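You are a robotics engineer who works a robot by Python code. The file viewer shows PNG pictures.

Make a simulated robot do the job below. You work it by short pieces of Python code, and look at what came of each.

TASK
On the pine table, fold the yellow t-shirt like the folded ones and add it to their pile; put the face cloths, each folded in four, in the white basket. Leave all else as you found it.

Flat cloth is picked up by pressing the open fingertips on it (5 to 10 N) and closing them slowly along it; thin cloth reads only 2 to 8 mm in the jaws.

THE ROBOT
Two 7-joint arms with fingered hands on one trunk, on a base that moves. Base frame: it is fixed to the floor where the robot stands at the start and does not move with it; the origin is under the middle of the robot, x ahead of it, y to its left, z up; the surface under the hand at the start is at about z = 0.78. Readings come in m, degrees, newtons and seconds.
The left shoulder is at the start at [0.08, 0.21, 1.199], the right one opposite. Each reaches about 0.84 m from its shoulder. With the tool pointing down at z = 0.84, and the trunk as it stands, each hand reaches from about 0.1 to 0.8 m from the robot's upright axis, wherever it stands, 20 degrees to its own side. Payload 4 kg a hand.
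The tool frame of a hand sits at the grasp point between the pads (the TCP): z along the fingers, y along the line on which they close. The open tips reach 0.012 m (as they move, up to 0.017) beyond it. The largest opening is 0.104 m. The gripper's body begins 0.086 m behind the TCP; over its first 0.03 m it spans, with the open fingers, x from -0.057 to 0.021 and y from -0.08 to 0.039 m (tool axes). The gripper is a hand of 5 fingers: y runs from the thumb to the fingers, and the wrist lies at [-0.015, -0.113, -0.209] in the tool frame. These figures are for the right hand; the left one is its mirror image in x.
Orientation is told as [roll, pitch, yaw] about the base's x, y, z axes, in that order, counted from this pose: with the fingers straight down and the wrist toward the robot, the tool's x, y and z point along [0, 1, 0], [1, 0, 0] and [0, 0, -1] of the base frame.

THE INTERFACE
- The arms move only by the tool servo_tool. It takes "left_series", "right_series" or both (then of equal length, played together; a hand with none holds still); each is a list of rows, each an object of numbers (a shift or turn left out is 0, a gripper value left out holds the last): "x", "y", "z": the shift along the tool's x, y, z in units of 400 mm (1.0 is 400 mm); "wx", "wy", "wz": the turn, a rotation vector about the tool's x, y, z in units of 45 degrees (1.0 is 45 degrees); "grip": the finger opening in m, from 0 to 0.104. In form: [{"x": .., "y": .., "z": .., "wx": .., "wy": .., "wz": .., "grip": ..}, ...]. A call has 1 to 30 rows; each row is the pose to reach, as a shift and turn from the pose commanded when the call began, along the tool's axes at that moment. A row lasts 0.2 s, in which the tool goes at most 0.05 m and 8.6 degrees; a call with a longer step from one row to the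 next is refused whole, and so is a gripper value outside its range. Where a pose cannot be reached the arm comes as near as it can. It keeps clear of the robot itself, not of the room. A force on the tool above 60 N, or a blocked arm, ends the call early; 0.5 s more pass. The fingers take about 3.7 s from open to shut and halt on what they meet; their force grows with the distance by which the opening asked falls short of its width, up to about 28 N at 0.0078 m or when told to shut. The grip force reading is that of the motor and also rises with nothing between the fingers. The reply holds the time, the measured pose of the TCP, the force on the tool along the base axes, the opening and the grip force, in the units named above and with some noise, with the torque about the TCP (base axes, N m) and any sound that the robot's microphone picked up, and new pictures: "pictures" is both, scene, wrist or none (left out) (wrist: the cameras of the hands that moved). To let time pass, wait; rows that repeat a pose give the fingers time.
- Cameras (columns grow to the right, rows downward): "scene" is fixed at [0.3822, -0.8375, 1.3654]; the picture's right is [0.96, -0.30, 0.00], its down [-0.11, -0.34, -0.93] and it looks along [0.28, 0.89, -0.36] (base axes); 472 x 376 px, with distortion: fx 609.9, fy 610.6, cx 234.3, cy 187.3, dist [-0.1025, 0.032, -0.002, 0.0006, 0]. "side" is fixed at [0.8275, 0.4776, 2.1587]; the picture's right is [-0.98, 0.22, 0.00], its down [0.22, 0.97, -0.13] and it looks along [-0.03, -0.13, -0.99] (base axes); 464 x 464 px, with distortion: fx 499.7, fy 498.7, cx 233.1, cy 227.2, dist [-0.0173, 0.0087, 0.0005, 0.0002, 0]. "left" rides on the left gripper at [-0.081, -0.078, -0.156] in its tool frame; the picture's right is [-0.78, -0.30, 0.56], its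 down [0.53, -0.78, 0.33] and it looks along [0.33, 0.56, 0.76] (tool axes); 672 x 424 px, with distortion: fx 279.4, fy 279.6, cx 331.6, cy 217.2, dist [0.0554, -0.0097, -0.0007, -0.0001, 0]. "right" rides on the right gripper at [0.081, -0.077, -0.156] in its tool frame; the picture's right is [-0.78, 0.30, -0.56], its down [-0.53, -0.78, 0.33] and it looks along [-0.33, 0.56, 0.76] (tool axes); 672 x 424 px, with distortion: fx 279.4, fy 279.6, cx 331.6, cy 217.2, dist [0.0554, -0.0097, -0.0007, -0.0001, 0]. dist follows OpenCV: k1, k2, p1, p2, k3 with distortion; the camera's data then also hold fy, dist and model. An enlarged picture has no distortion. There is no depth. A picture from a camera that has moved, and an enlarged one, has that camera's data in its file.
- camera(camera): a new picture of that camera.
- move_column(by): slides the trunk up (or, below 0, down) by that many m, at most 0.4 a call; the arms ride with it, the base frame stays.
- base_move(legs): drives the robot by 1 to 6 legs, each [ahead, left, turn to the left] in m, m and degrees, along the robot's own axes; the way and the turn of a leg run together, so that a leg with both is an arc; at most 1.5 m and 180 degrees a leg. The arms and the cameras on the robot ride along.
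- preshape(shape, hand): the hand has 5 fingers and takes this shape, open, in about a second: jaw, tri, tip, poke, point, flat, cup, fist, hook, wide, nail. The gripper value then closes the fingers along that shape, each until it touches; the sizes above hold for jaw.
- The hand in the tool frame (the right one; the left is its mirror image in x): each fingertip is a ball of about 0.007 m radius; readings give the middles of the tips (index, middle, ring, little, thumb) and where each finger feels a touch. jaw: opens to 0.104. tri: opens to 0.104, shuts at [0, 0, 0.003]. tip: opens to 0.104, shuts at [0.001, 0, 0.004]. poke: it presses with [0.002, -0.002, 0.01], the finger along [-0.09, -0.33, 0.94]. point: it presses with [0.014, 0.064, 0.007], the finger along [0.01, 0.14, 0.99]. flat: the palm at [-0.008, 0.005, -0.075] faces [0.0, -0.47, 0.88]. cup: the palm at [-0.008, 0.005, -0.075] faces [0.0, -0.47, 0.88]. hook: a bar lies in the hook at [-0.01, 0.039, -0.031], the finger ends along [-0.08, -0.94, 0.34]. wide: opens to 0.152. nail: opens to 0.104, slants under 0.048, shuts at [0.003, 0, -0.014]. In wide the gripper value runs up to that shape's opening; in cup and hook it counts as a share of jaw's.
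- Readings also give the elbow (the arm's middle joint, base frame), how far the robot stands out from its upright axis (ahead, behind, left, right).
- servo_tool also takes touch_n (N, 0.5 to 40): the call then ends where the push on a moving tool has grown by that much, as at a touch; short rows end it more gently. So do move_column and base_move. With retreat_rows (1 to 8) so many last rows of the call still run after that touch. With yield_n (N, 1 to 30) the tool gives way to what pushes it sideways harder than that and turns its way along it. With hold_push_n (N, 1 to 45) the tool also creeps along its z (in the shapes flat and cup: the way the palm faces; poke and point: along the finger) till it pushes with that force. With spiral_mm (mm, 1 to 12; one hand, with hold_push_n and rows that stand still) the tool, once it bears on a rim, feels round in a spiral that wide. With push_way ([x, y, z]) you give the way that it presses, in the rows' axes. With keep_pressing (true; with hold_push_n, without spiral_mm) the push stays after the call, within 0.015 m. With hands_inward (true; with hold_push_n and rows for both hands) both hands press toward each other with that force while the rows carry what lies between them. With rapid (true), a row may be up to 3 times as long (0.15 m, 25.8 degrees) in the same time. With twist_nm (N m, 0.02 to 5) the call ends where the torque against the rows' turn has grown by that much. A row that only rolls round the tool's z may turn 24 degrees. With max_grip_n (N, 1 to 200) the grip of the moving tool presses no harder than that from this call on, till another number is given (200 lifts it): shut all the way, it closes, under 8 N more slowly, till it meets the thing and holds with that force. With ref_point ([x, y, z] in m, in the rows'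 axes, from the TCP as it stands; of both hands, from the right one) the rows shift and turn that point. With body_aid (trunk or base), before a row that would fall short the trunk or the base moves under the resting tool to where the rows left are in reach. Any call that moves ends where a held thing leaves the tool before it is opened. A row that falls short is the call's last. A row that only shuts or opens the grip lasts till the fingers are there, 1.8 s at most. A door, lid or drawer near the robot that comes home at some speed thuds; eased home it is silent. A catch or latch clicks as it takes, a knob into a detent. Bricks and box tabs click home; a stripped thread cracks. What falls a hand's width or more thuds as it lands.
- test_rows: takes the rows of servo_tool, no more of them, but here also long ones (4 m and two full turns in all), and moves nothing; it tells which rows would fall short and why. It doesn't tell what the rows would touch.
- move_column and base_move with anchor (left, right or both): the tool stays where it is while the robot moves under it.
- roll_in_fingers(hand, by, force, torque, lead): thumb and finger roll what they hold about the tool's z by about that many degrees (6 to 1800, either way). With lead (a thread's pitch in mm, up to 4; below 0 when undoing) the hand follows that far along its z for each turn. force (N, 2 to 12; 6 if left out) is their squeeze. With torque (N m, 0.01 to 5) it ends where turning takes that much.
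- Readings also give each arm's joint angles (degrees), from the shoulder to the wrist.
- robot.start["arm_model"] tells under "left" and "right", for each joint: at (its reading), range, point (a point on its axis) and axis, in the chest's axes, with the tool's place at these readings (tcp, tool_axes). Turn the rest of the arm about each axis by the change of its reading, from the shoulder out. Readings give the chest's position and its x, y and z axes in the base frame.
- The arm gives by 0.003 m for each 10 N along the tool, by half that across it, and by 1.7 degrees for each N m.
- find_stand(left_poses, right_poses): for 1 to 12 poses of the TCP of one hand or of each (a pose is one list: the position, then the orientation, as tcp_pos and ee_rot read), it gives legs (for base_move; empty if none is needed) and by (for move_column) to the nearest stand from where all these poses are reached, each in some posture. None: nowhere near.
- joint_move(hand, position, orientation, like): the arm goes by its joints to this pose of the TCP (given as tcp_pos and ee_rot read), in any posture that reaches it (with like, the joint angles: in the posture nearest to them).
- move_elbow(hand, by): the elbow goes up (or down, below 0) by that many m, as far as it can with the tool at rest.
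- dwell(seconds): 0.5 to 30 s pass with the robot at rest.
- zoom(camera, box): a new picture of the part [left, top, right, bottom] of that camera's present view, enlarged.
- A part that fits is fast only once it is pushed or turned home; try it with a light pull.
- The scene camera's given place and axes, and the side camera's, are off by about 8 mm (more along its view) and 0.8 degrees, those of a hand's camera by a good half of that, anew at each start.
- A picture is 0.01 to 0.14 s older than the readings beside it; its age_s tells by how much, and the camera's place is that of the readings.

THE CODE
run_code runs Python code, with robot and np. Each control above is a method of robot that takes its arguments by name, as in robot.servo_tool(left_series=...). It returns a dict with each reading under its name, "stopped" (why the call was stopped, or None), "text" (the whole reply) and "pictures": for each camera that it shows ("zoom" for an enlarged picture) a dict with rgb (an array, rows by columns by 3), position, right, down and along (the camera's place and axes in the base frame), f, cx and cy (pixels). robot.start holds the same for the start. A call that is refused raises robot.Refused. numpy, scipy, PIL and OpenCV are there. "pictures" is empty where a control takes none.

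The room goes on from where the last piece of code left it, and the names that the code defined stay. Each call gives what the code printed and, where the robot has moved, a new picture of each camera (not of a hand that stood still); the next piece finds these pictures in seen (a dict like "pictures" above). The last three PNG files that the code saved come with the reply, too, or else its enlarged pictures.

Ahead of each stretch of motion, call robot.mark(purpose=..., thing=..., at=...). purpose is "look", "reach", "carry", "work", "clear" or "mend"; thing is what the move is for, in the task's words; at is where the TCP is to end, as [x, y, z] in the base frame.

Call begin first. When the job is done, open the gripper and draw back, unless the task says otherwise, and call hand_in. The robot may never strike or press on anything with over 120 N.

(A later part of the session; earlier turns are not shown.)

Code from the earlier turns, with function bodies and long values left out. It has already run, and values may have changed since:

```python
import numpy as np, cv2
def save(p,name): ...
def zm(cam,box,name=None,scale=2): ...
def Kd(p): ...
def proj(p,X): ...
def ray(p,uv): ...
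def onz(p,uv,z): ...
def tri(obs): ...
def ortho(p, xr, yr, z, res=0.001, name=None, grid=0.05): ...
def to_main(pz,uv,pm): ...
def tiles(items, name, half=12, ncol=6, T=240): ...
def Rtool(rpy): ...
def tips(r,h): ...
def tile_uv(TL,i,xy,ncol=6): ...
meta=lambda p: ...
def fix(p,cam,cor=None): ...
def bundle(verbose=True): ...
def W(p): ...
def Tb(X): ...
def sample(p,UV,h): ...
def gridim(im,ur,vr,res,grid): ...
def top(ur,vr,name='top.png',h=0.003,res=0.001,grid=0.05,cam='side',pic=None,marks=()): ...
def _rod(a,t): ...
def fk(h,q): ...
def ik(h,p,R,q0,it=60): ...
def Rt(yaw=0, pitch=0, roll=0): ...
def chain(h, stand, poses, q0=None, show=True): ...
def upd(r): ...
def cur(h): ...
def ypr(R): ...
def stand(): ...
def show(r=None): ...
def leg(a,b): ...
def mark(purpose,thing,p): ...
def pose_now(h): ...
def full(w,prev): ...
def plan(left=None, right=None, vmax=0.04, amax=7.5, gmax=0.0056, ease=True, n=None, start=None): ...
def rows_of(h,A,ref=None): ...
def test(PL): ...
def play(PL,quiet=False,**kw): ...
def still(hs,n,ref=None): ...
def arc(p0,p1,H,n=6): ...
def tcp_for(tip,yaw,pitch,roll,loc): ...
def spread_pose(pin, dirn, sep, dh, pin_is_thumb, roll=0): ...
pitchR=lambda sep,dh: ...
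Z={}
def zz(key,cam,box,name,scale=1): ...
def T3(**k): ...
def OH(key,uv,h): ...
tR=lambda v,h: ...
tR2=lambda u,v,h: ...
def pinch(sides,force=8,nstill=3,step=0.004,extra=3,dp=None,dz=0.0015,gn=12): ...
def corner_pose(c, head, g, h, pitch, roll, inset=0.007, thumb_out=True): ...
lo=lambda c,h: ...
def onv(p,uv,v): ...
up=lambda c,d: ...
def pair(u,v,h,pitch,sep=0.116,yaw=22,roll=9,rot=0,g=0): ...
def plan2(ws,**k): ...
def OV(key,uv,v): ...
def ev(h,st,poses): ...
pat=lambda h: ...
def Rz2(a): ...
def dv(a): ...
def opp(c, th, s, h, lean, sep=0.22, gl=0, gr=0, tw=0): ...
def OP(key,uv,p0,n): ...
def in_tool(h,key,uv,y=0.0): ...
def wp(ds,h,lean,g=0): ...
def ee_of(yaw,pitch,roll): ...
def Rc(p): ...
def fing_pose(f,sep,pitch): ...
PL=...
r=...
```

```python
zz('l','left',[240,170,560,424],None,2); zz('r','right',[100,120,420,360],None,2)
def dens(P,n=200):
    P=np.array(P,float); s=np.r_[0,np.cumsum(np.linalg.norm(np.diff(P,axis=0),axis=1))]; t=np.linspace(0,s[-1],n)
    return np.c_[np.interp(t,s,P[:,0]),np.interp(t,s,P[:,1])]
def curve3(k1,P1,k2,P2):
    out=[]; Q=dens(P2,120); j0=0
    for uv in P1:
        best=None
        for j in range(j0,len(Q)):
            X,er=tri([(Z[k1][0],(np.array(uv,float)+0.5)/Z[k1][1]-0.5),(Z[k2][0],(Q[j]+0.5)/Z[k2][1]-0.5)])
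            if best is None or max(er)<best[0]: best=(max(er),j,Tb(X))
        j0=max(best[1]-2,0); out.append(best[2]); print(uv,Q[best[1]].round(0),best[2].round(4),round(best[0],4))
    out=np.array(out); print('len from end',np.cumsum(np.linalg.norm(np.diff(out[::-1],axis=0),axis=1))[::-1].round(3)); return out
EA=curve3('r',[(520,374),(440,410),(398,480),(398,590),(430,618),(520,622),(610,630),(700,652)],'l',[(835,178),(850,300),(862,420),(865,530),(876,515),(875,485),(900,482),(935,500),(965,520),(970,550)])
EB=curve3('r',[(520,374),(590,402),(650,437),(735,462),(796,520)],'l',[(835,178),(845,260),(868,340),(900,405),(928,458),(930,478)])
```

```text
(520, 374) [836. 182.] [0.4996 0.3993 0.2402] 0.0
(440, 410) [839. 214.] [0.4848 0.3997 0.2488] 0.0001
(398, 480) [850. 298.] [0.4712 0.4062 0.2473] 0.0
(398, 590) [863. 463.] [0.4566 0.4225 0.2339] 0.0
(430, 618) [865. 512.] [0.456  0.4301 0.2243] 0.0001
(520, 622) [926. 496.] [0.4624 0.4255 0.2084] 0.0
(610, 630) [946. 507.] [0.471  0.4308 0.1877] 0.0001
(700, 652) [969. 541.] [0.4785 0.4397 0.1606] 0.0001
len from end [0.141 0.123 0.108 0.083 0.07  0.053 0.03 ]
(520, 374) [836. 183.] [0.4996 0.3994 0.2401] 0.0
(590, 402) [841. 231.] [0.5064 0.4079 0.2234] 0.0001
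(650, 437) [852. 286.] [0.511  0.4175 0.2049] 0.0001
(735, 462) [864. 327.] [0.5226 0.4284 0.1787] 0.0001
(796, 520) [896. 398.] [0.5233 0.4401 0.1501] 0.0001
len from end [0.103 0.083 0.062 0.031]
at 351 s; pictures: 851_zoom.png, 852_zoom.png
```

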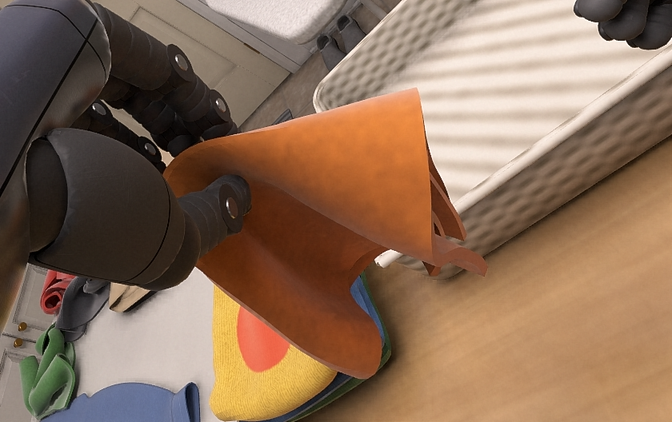

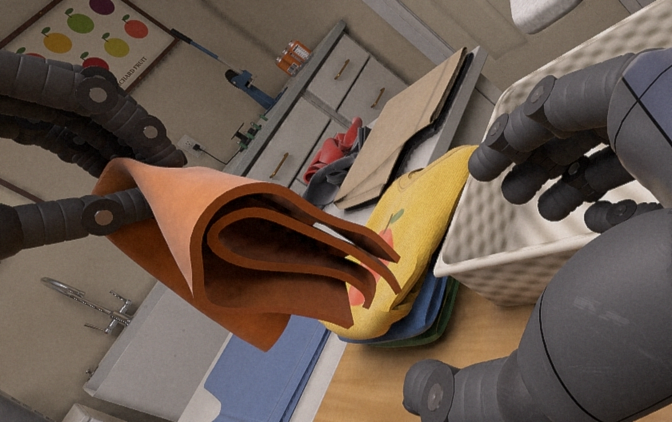

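```python
mark('mend','orange face cloth',(0.498,0.453,0.203))
PL=plan(right=[(0.489,0.40,0.193,0,-5,96,0.074),(0.49,0.45,0.203,0,-8,100,0.066),(0.497,0.453,0.203,0,-8,100,0.025),(0.498,0.453,0.203,0,-8,100,0.0)],vmax=0.03)
r=test(PL)
if 'every row' in r['text']:
    r=play(PL,max_grip_n=12)
    zz('s','scene',[280,50,380,150],'a.png',2)
    zz('l','left',[240,170,560,424],'b.png',2)
    zz('r','right',[170,130,470,380],'c.png',2)
```

```text
rows 19 | every row is in reach
right fingertips at the last pose, as now bent (base frame): [[1.099, 0.541, 0.985], [1.099, 0.544, 0.968], [1.096, 0.544, 0.95], [1.09, 0.537, 0.935], [1.022, 0.573, 0.99]]
stopped: None | t 355.5
left uvh [0.4999 0.4715 0.2745] ypr [-8.  22.  14.7] F [2.8 0.4 1.1] gap 0.013 gf 12.0 q [-6.5, 38.9, -31.6, 109.1, -17.7, -94.2, 18.1] elb [0.21 0.61 0.18]
right uvh [0.4977 0.453  0.2034] ypr [ 1.000e-01 -8.100e+00  1.002e+02] F [0.2 1.3 0.6] gap 0.0134 gf 12.5 q [46.7, 18.1, -69.1, 85.0, 110.9, -26.9, 9.6] elb [0.11 0.12 0.14]
  > right joints allow a turn about the tool's z of: [0.0, -100.0]
stand [-0.032  0.398  3.4    1.209]
at 356 s; pictures: scene, right, side, a.png, b.png, c.png
```

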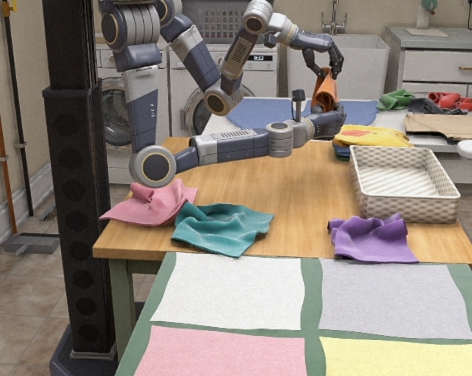

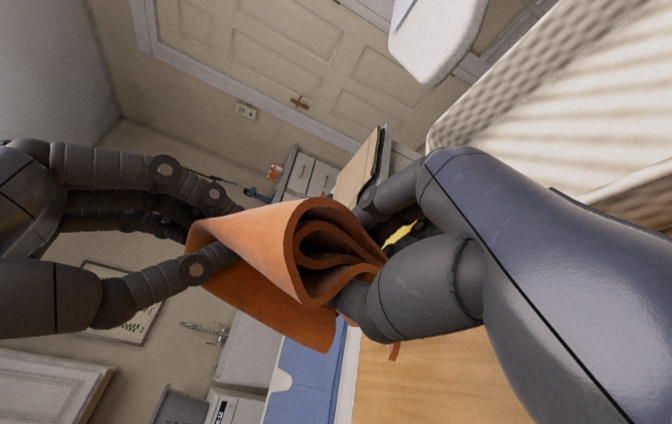

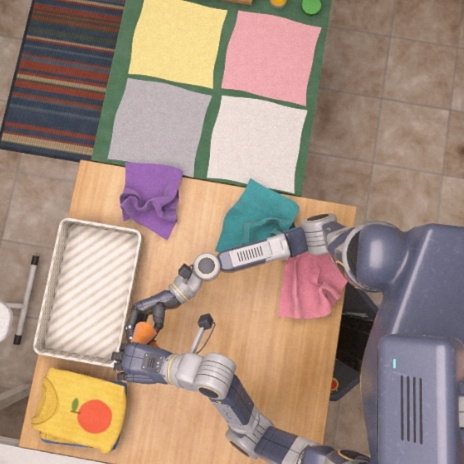

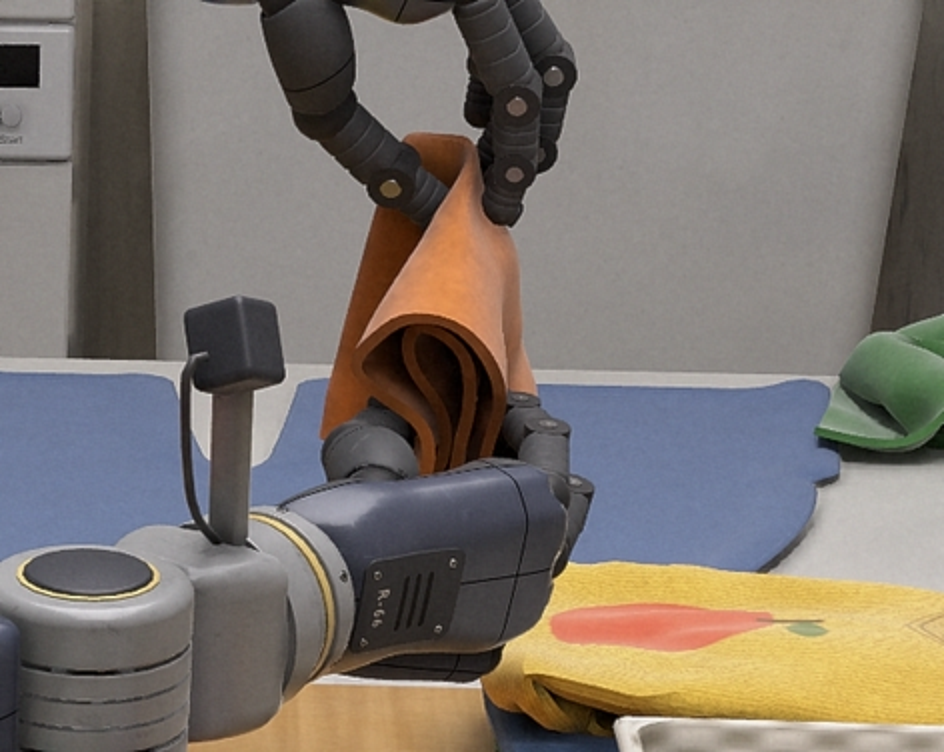

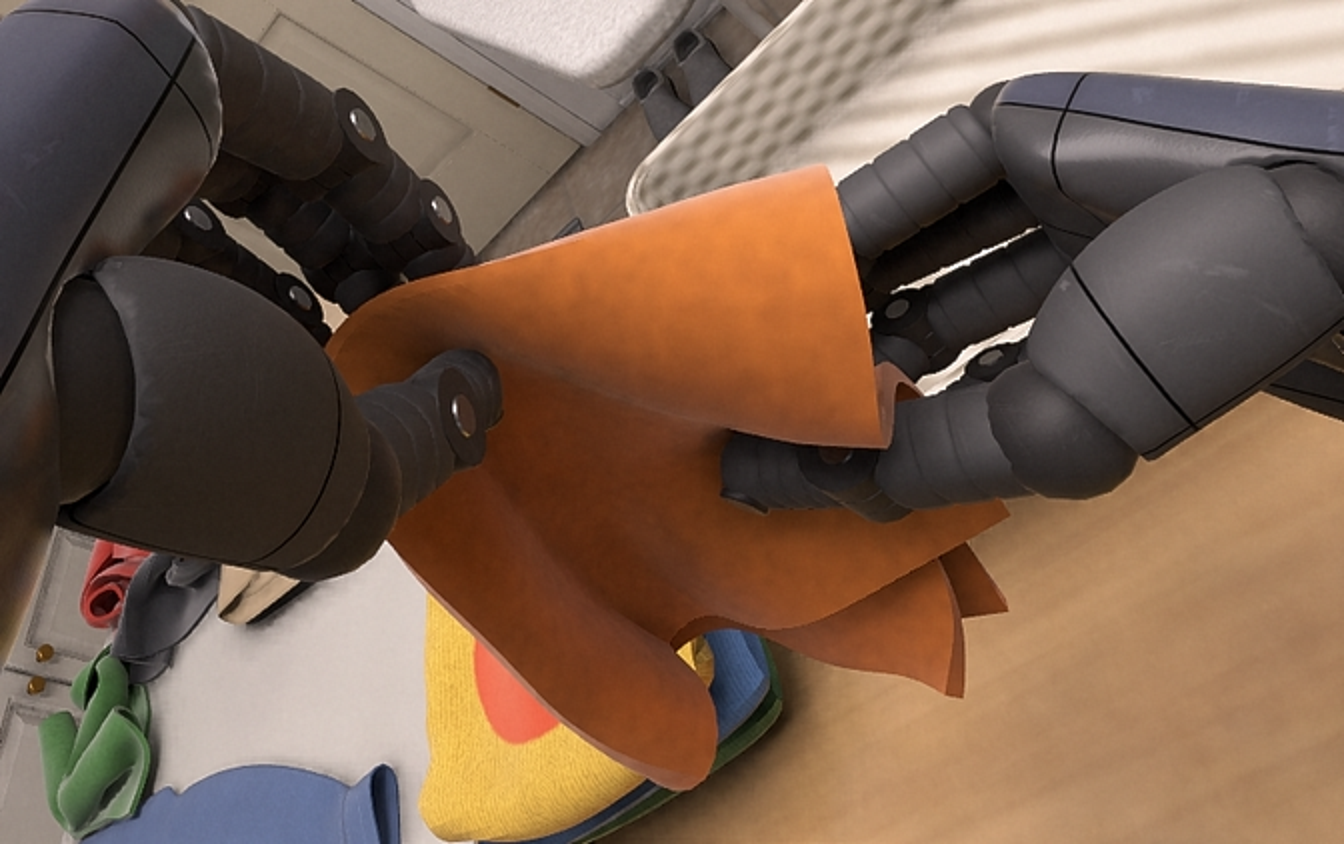

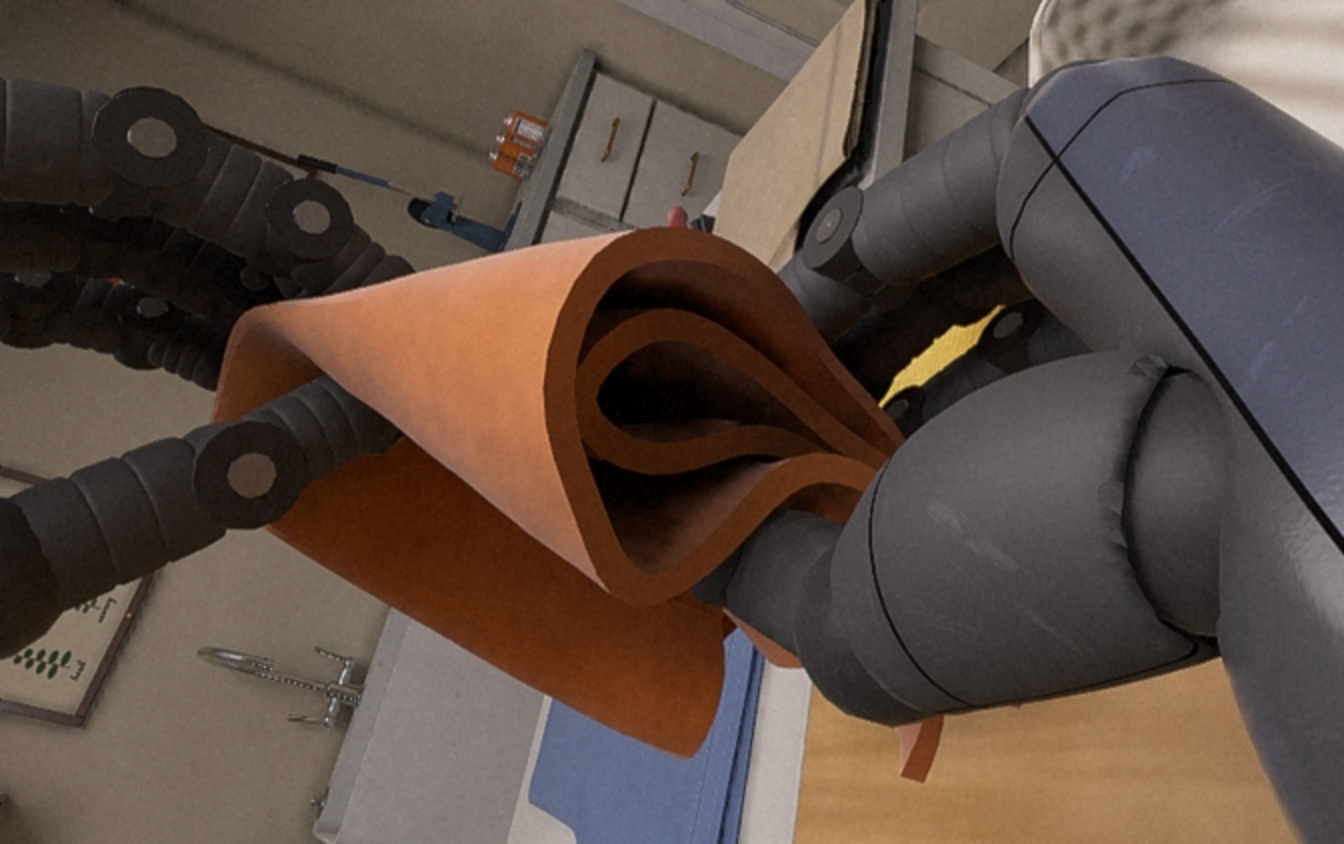

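```python
mark('carry','orange face cloth',(0.66,0.435,0.07))
PL=plan(left=[(0.499,0.476,0.28,-8,22,14,0.035),(0.485,0.52,0.315,-12,20,5,0.045),(0.45,0.60,0.29,-20,14,-10,0.045),(0.43,0.63,0.24,-25,10,-15,0.045)],
        right=[(0.498,0.453,0.203,0,-8,100),(0.505,0.44,0.20,2,-2,82),(0.57,0.425,0.205,3,18,38),(0.66,0.425,0.19,0,38,-2)],vmax=0.04)
r=test(PL)
if 'every row' in r['text']:
    r=play(PL)
    zz('s','scene',[340,70,460,190],'a.png',2)
    zz('r','right',[130,170,430,424],'c.png',2)
    zz('l','left',[280,40,560,280],'b.png',2)
```

```text
rows 24 | every row is in reach
left fingertips at the last pose, as now bent (base frame): [[1.067, 0.73, 1.021], [1.08, 0.74, 1.017], [1.09, 0.754, 1.014], [1.103, 0.765, 1.023], [1.059, 0.748, 1.018]]
right fingertips at the last pose, as now bent (base frame): [[1.213, 0.466, 0.975], [1.207, 0.451, 0.976], [1.194, 0.437, 0.976], [1.182, 0.427, 0.987], [1.192, 0.47, 0.963]]
stopped: None | t 361.4
left uvh [0.43   0.6296 0.2408] ypr [-24.9  10.1 -14.5] F [1.3 0.8 0.4] gap 0.045 gf 0.0 q [21.1, 34.1, 2.3, 107.9, 46.2, -109.9, -18.5] elb [0.17 0.67 0.17]
right uvh [0.6602 0.4253 0.1904] ypr [-0.  38.  -2.2] F [2.  2.  0.3] gap 0.0114 gf 12.2 q [8.2, 57.3, -73.9, 70.9, -18.2, -63.9, 77.9] elb [0.3  0.15 0.26]
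  > left joints allow a turn about the tool's z of: [170.0, -50.0]
  > right joints allow a turn about the tool's z of: [100.0, -60.0]
stand [-0.032  0.398  3.4    1.209]
at 362 s; pictures: scene, right, left, side, a.png, c.png, b.png
```

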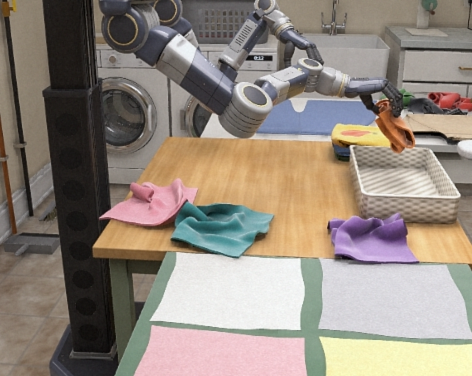

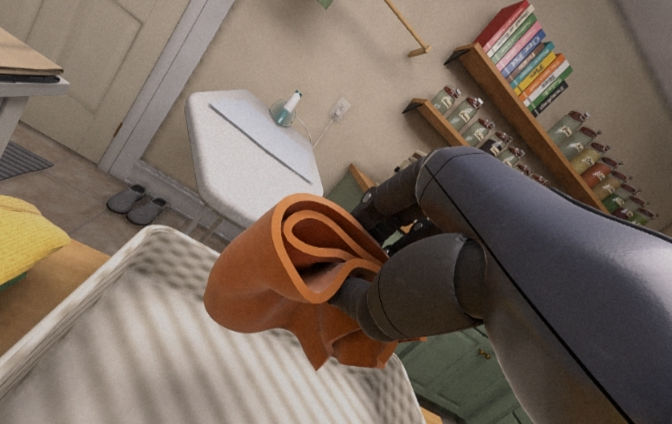

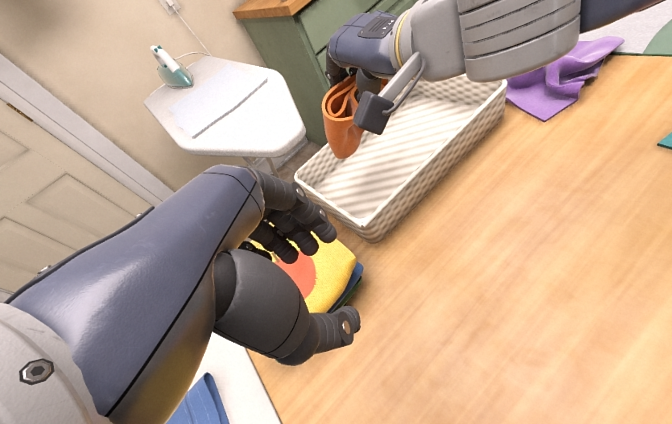

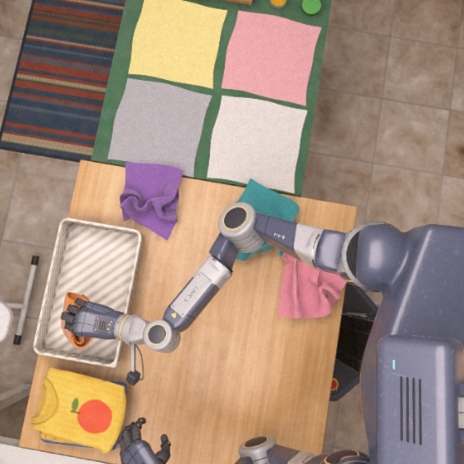

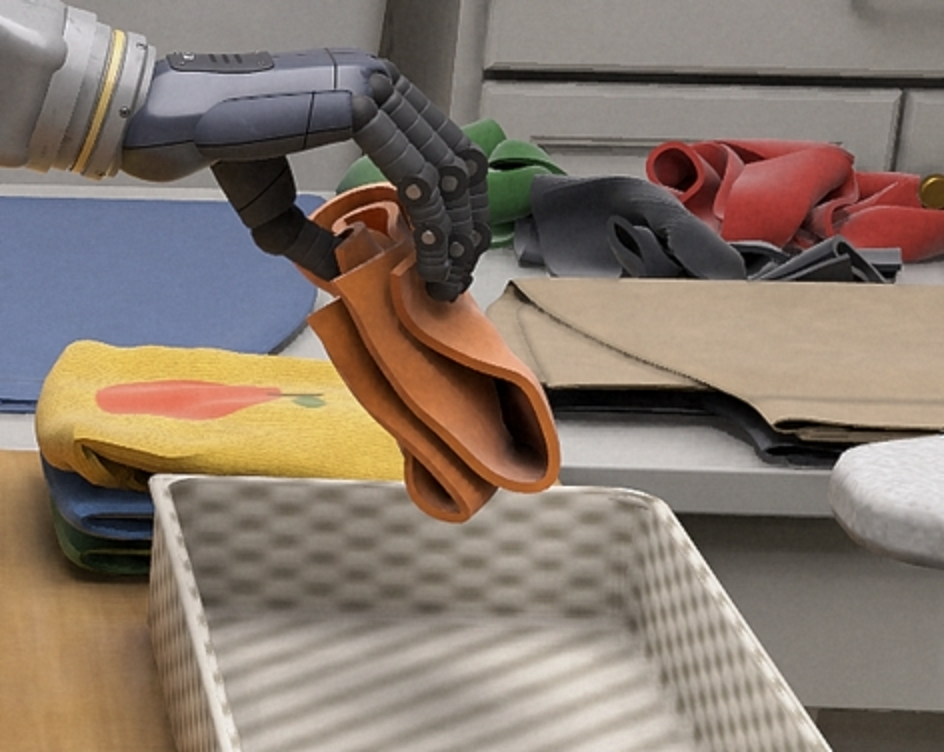

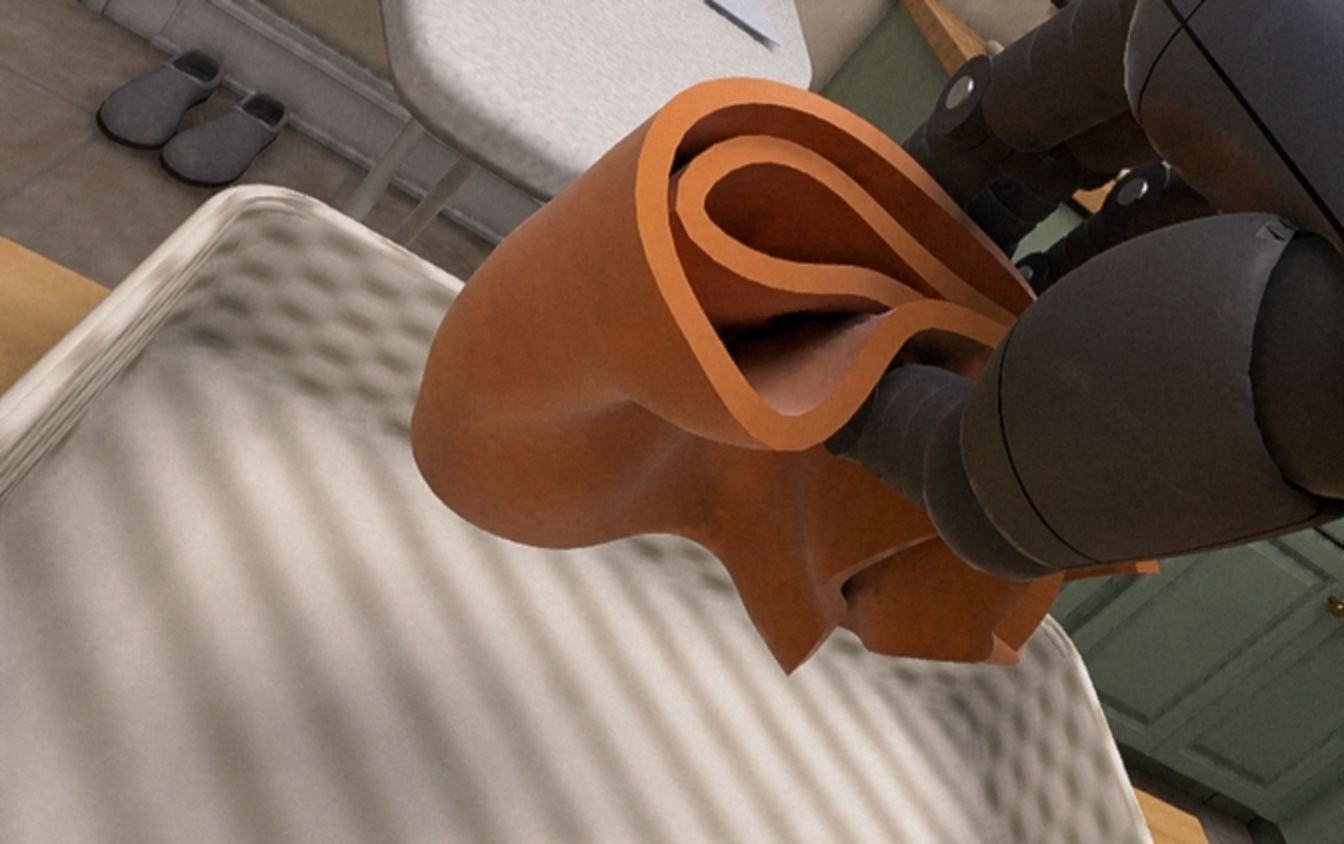

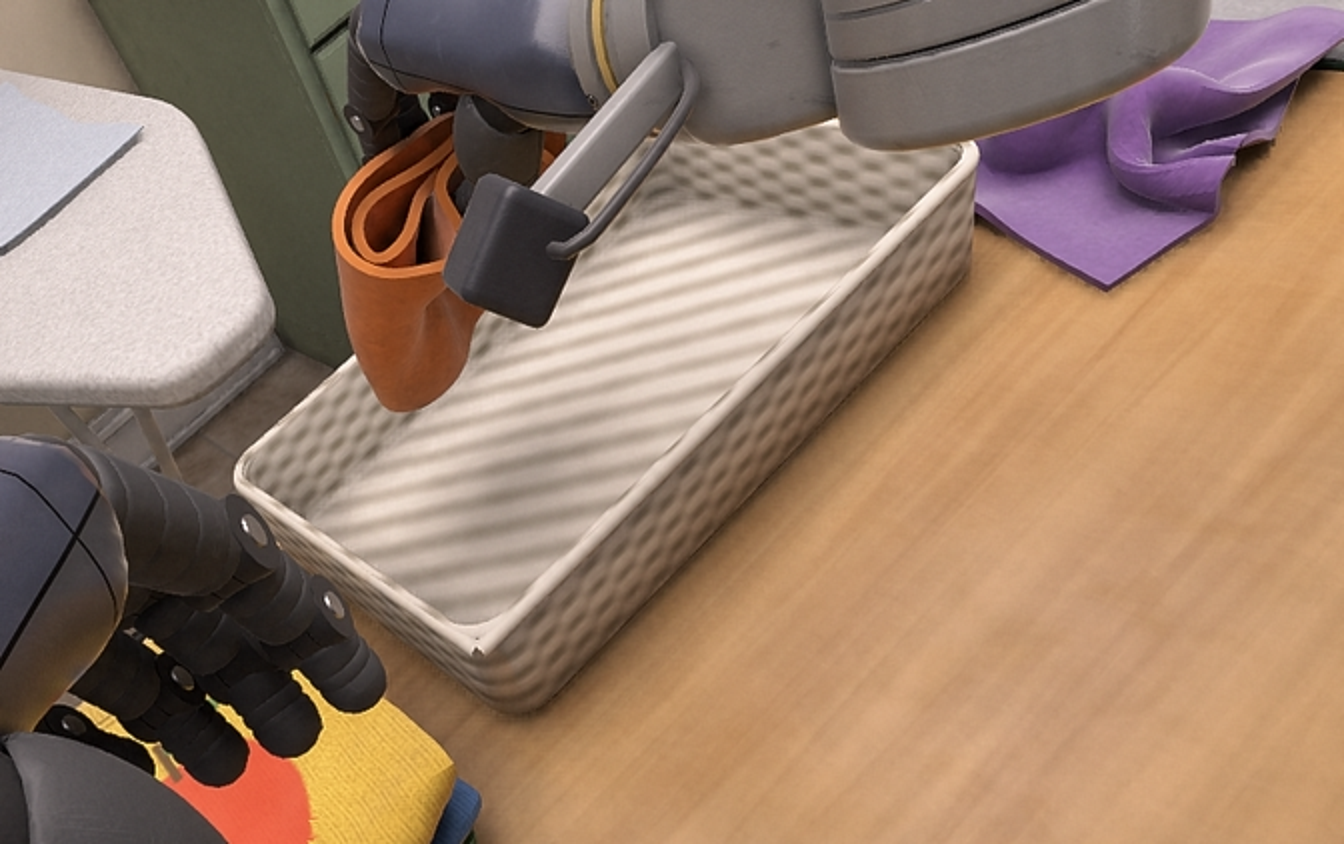

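```python
PL=plan(right=[(0.705,0.432,0.135,-2,46,-4),(0.71,0.434,0.09,-3,50,-4),(0.688,0.434,0.065,-4,47,-2),(0.682,0.434,0.047,-5,42,0)],vmax=0.028)
r=test(PL)
if 'every row' in r['text']:
    r=play(PL)
    zz('s','scene',[340,100,460,210],'a.png',2)
    zz('r','right',[130,120,430,374],'c.png',2)
    zz('l','left',[330,90,530,250],'b.png',2)
```

```text
rows 9 | every row is in reach
right fingertips at the last pose, as now bent (base frame): [[1.236, 0.465, 0.833], [1.228, 0.45, 0.833], [1.215, 0.439, 0.832], [1.202, 0.429, 0.842], [1.217, 0.469, 0.82]]
stopped: None | t 363.9
left uvh [0.43   0.6297 0.2407] ypr [-24.9  10.1 -14.5] F [1.1 0.3 2.2] gap 0.045 gf 0.2 q [21.1, 34.1, 2.3, 107.9, 46.2, -109.9, -18.5] elb [0.17 0.67 0.17]
right uvh [0.682  0.4335 0.0469] ypr [-4.8 42.1  0.1] F [ 2.  -0.2  2.7] gap 0.0114 gf 11.9 q [-6.7, 50.8, -77.1, 37.5, -38.4, -53.6, 111.3] elb [0.29 0.21 0.24]
  > right joints allow a turn about the tool's z of: [30.0, -130.0]
stand [-0.032  0.398  3.4    1.209]
at 364 s; pictures: scene, right, side, a.png, c.png, b.png
```

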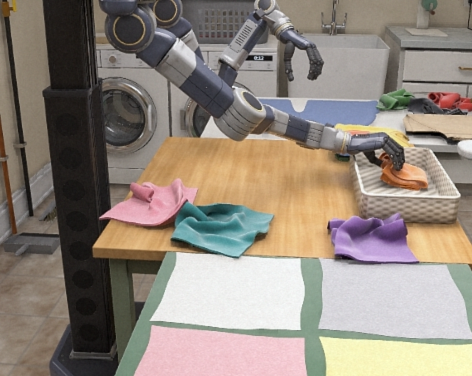

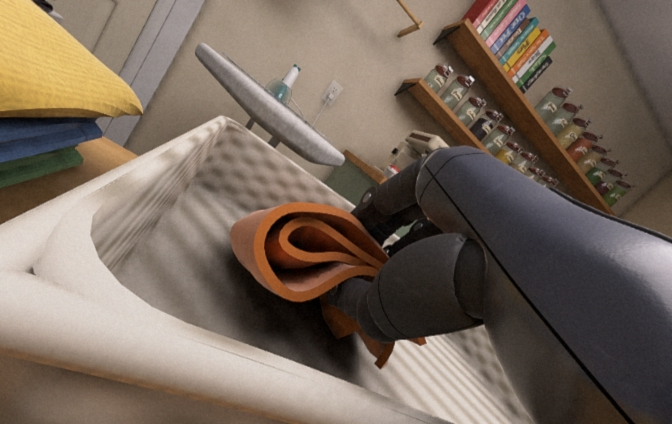

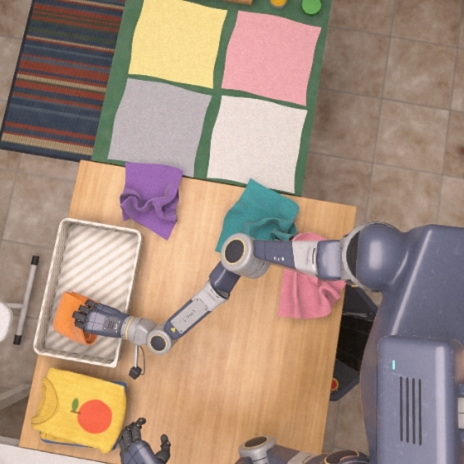

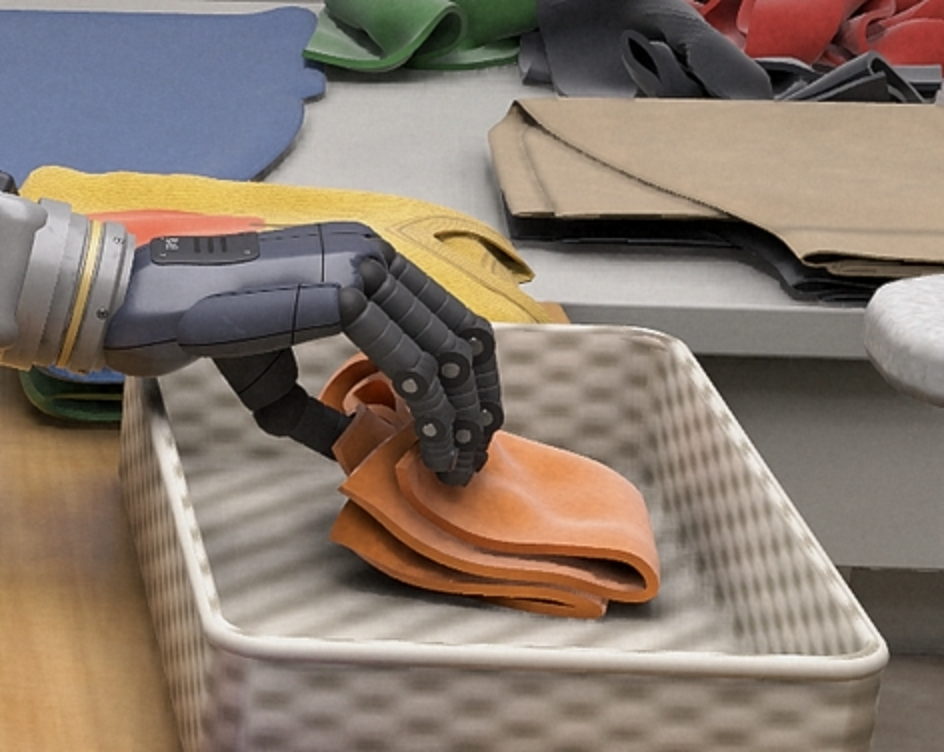

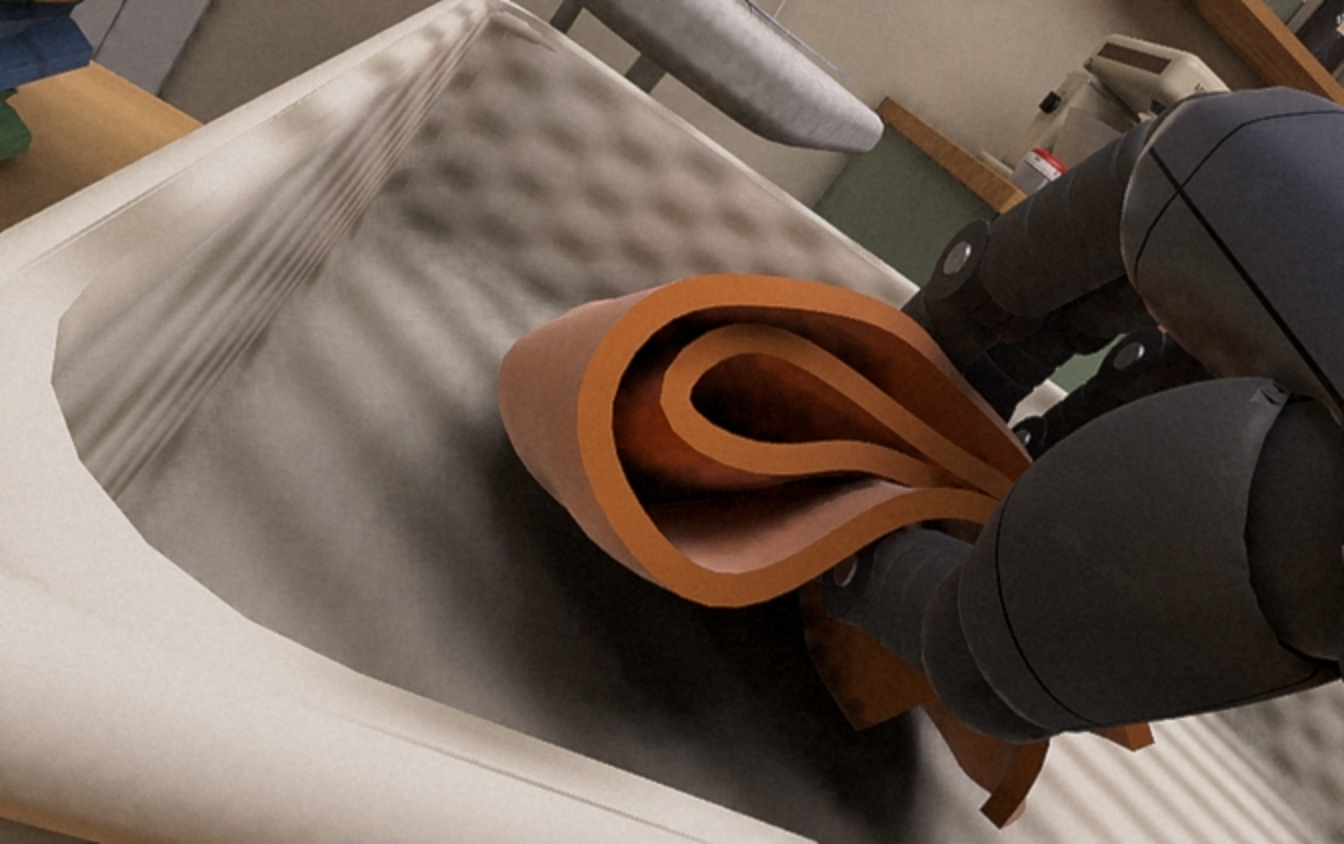

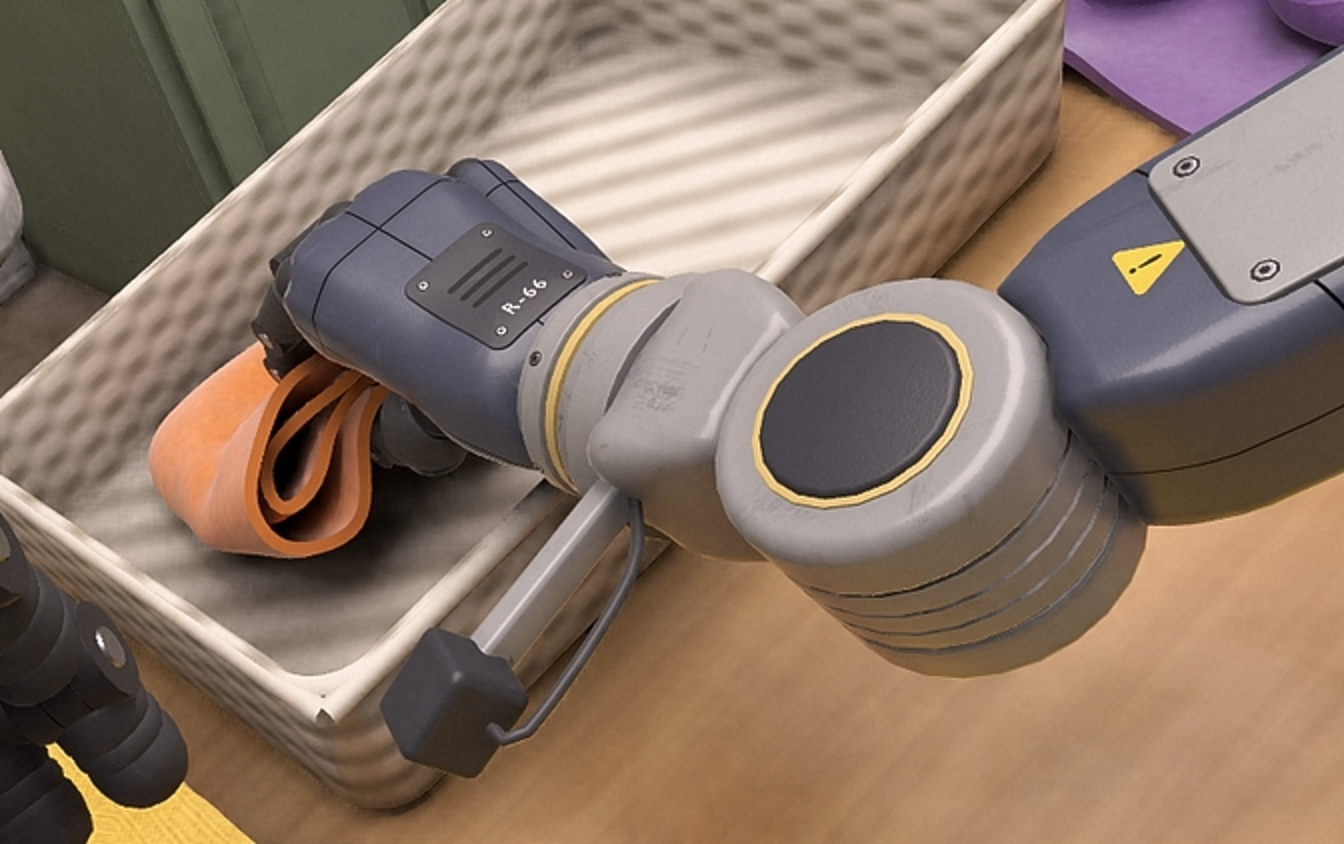

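```python
mark('clear','orange face cloth',(0.55,0.33,0.19))
PL=plan(right=[(0.686,0.434,0.053,-5,42,0,0.034),(0.668,0.434,0.066,-5,41,0,0.046),(0.64,0.434,0.088,-4,39,0,0.048),(0.615,0.42,0.14,0,32,0,0.045),(0.53,0.30,0.18,10,20,0,0.04)],vmax=0.035)
r=test(PL)
if 'every row' in r['text']:
    r=play(PL)
    zz('s','scene',[350,130,450,210],'a.png',2)
    top((0.56,0.81),(0.30,0.56),'c.png',h=0.02,res=0.0003,grid=0.02)
    zz('l','left',[330,130,480,250],'b.png',2)
```

```text
rows 18 | every row is in reach
right fingertips at the last pose, as now bent (base frame): [[1.045, 0.404, 0.961], [1.042, 0.387, 0.961], [1.032, 0.373, 0.963], [1.026, 0.359, 0.975], [1.023, 0.404, 0.956]]
stopped: None | t 367.9
left uvh [0.4301 0.6289 0.2408] ypr [-24.9  10.1 -14.5] F [1.4 0.3 0.6] gap 0.045 gf 0.1 q [21.1, 34.1, 2.2, 107.8, 46.1, -109.8, -18.6] elb [0.17 0.67 0.17]
right uvh [0.5294 0.3006 0.18  ] ypr [ 9.7 20.1 -0.3] F [ 2.4 -1.5  0.8] gap 0.0408 gf 0.0 q [47.8, 49.4, -81.6, 109.0, 11.8, -67.2, 46.9] elb [0.2  0.02 0.23]
  > right joints allow a turn about the tool's z of: [70.0, -210.0]
stand [-0.032  0.398  3.4    1.209]
at 368 s; pictures: scene, right, side, a.png, c.png, b.png
```

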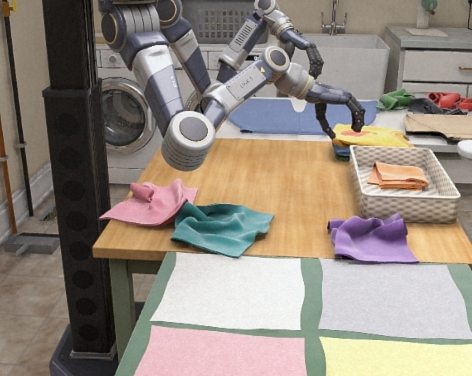

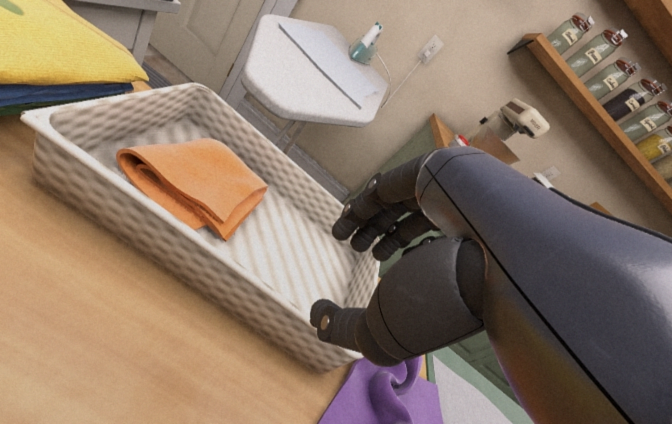

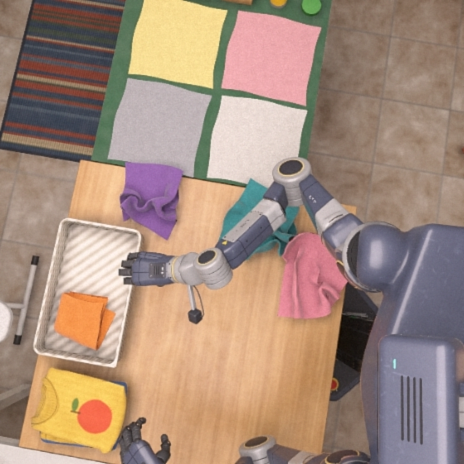

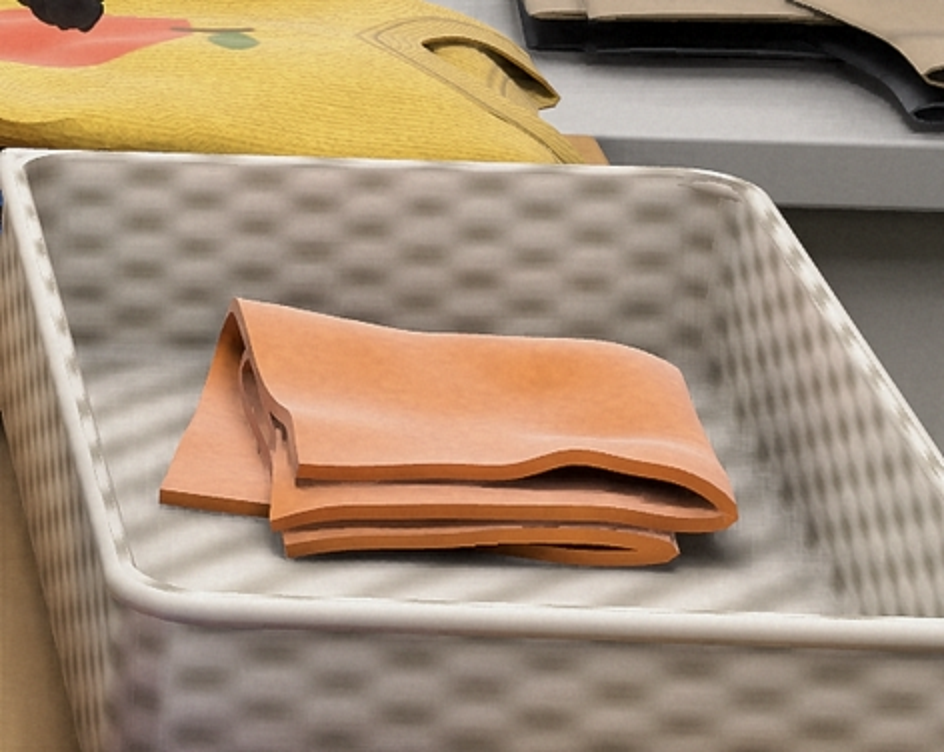

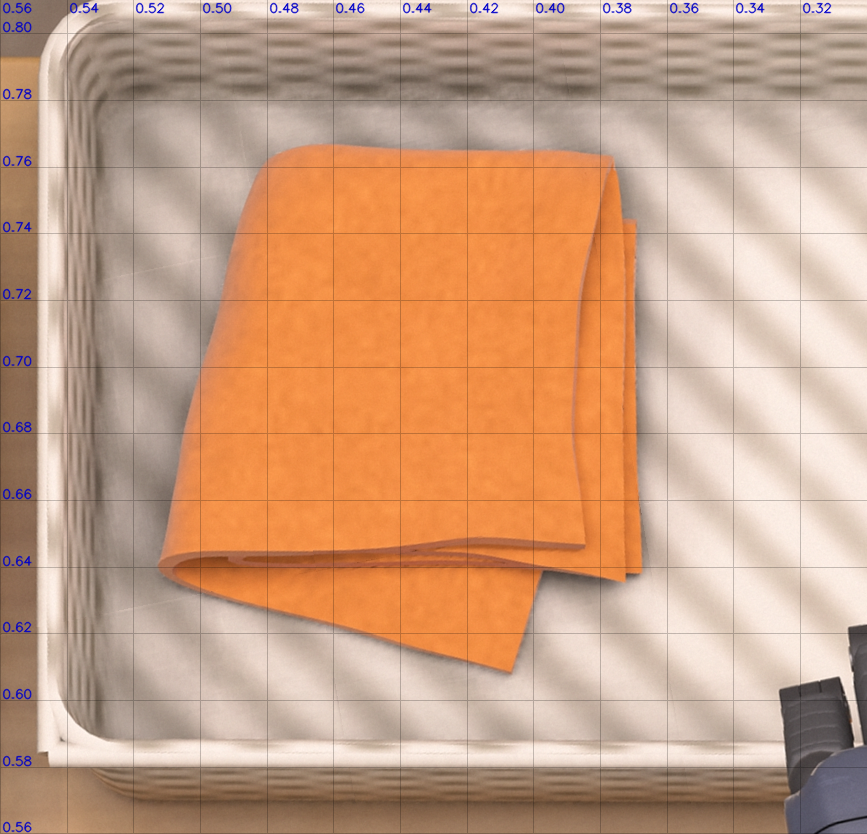

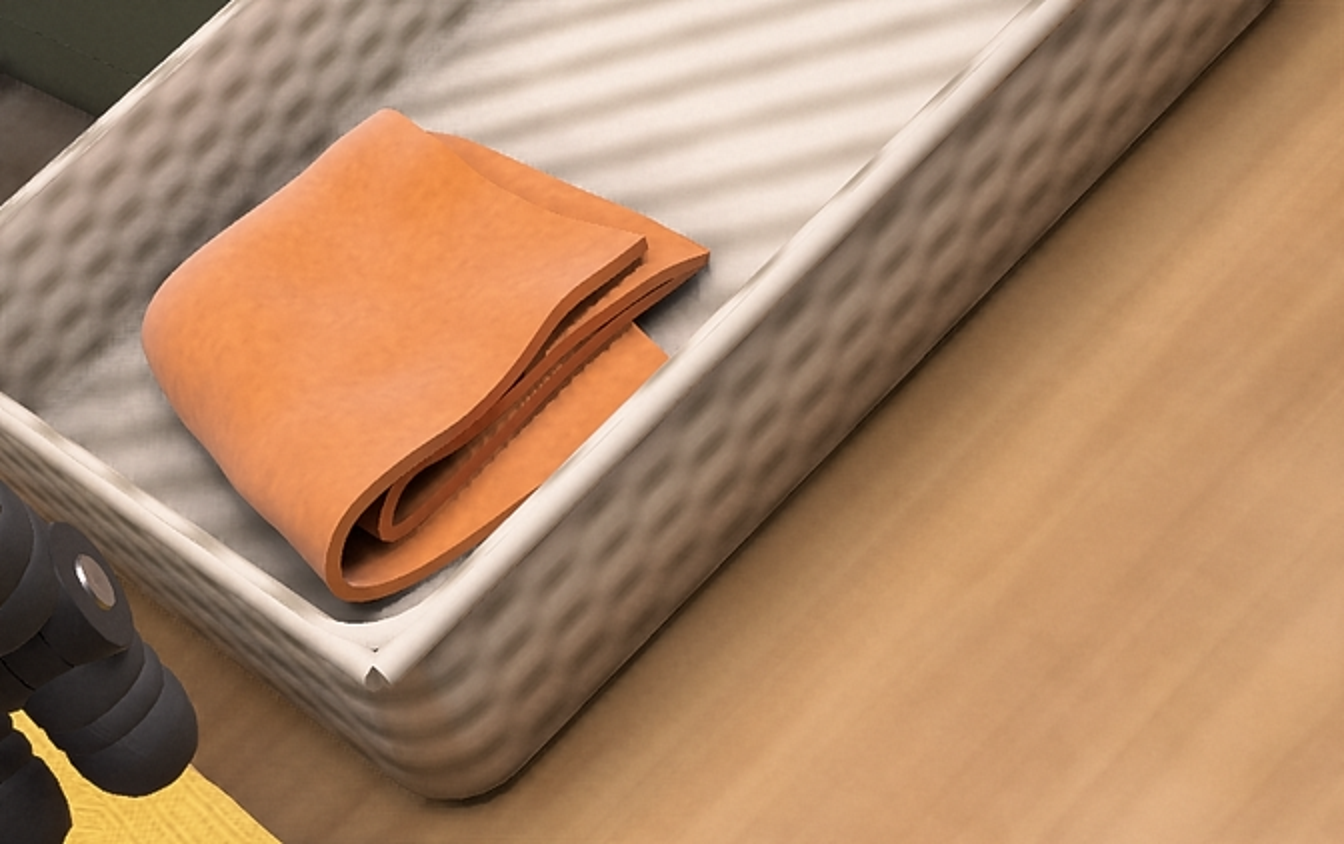

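```python
top((0.46,0.70),(-0.05,0.22),'a.png',h=0.004,res=0.0003,grid=0.02)
zz('s','scene',[320,205,425,275],'b.png',2)
```

```text
at 368 s; pictures: a.png, b.png
```

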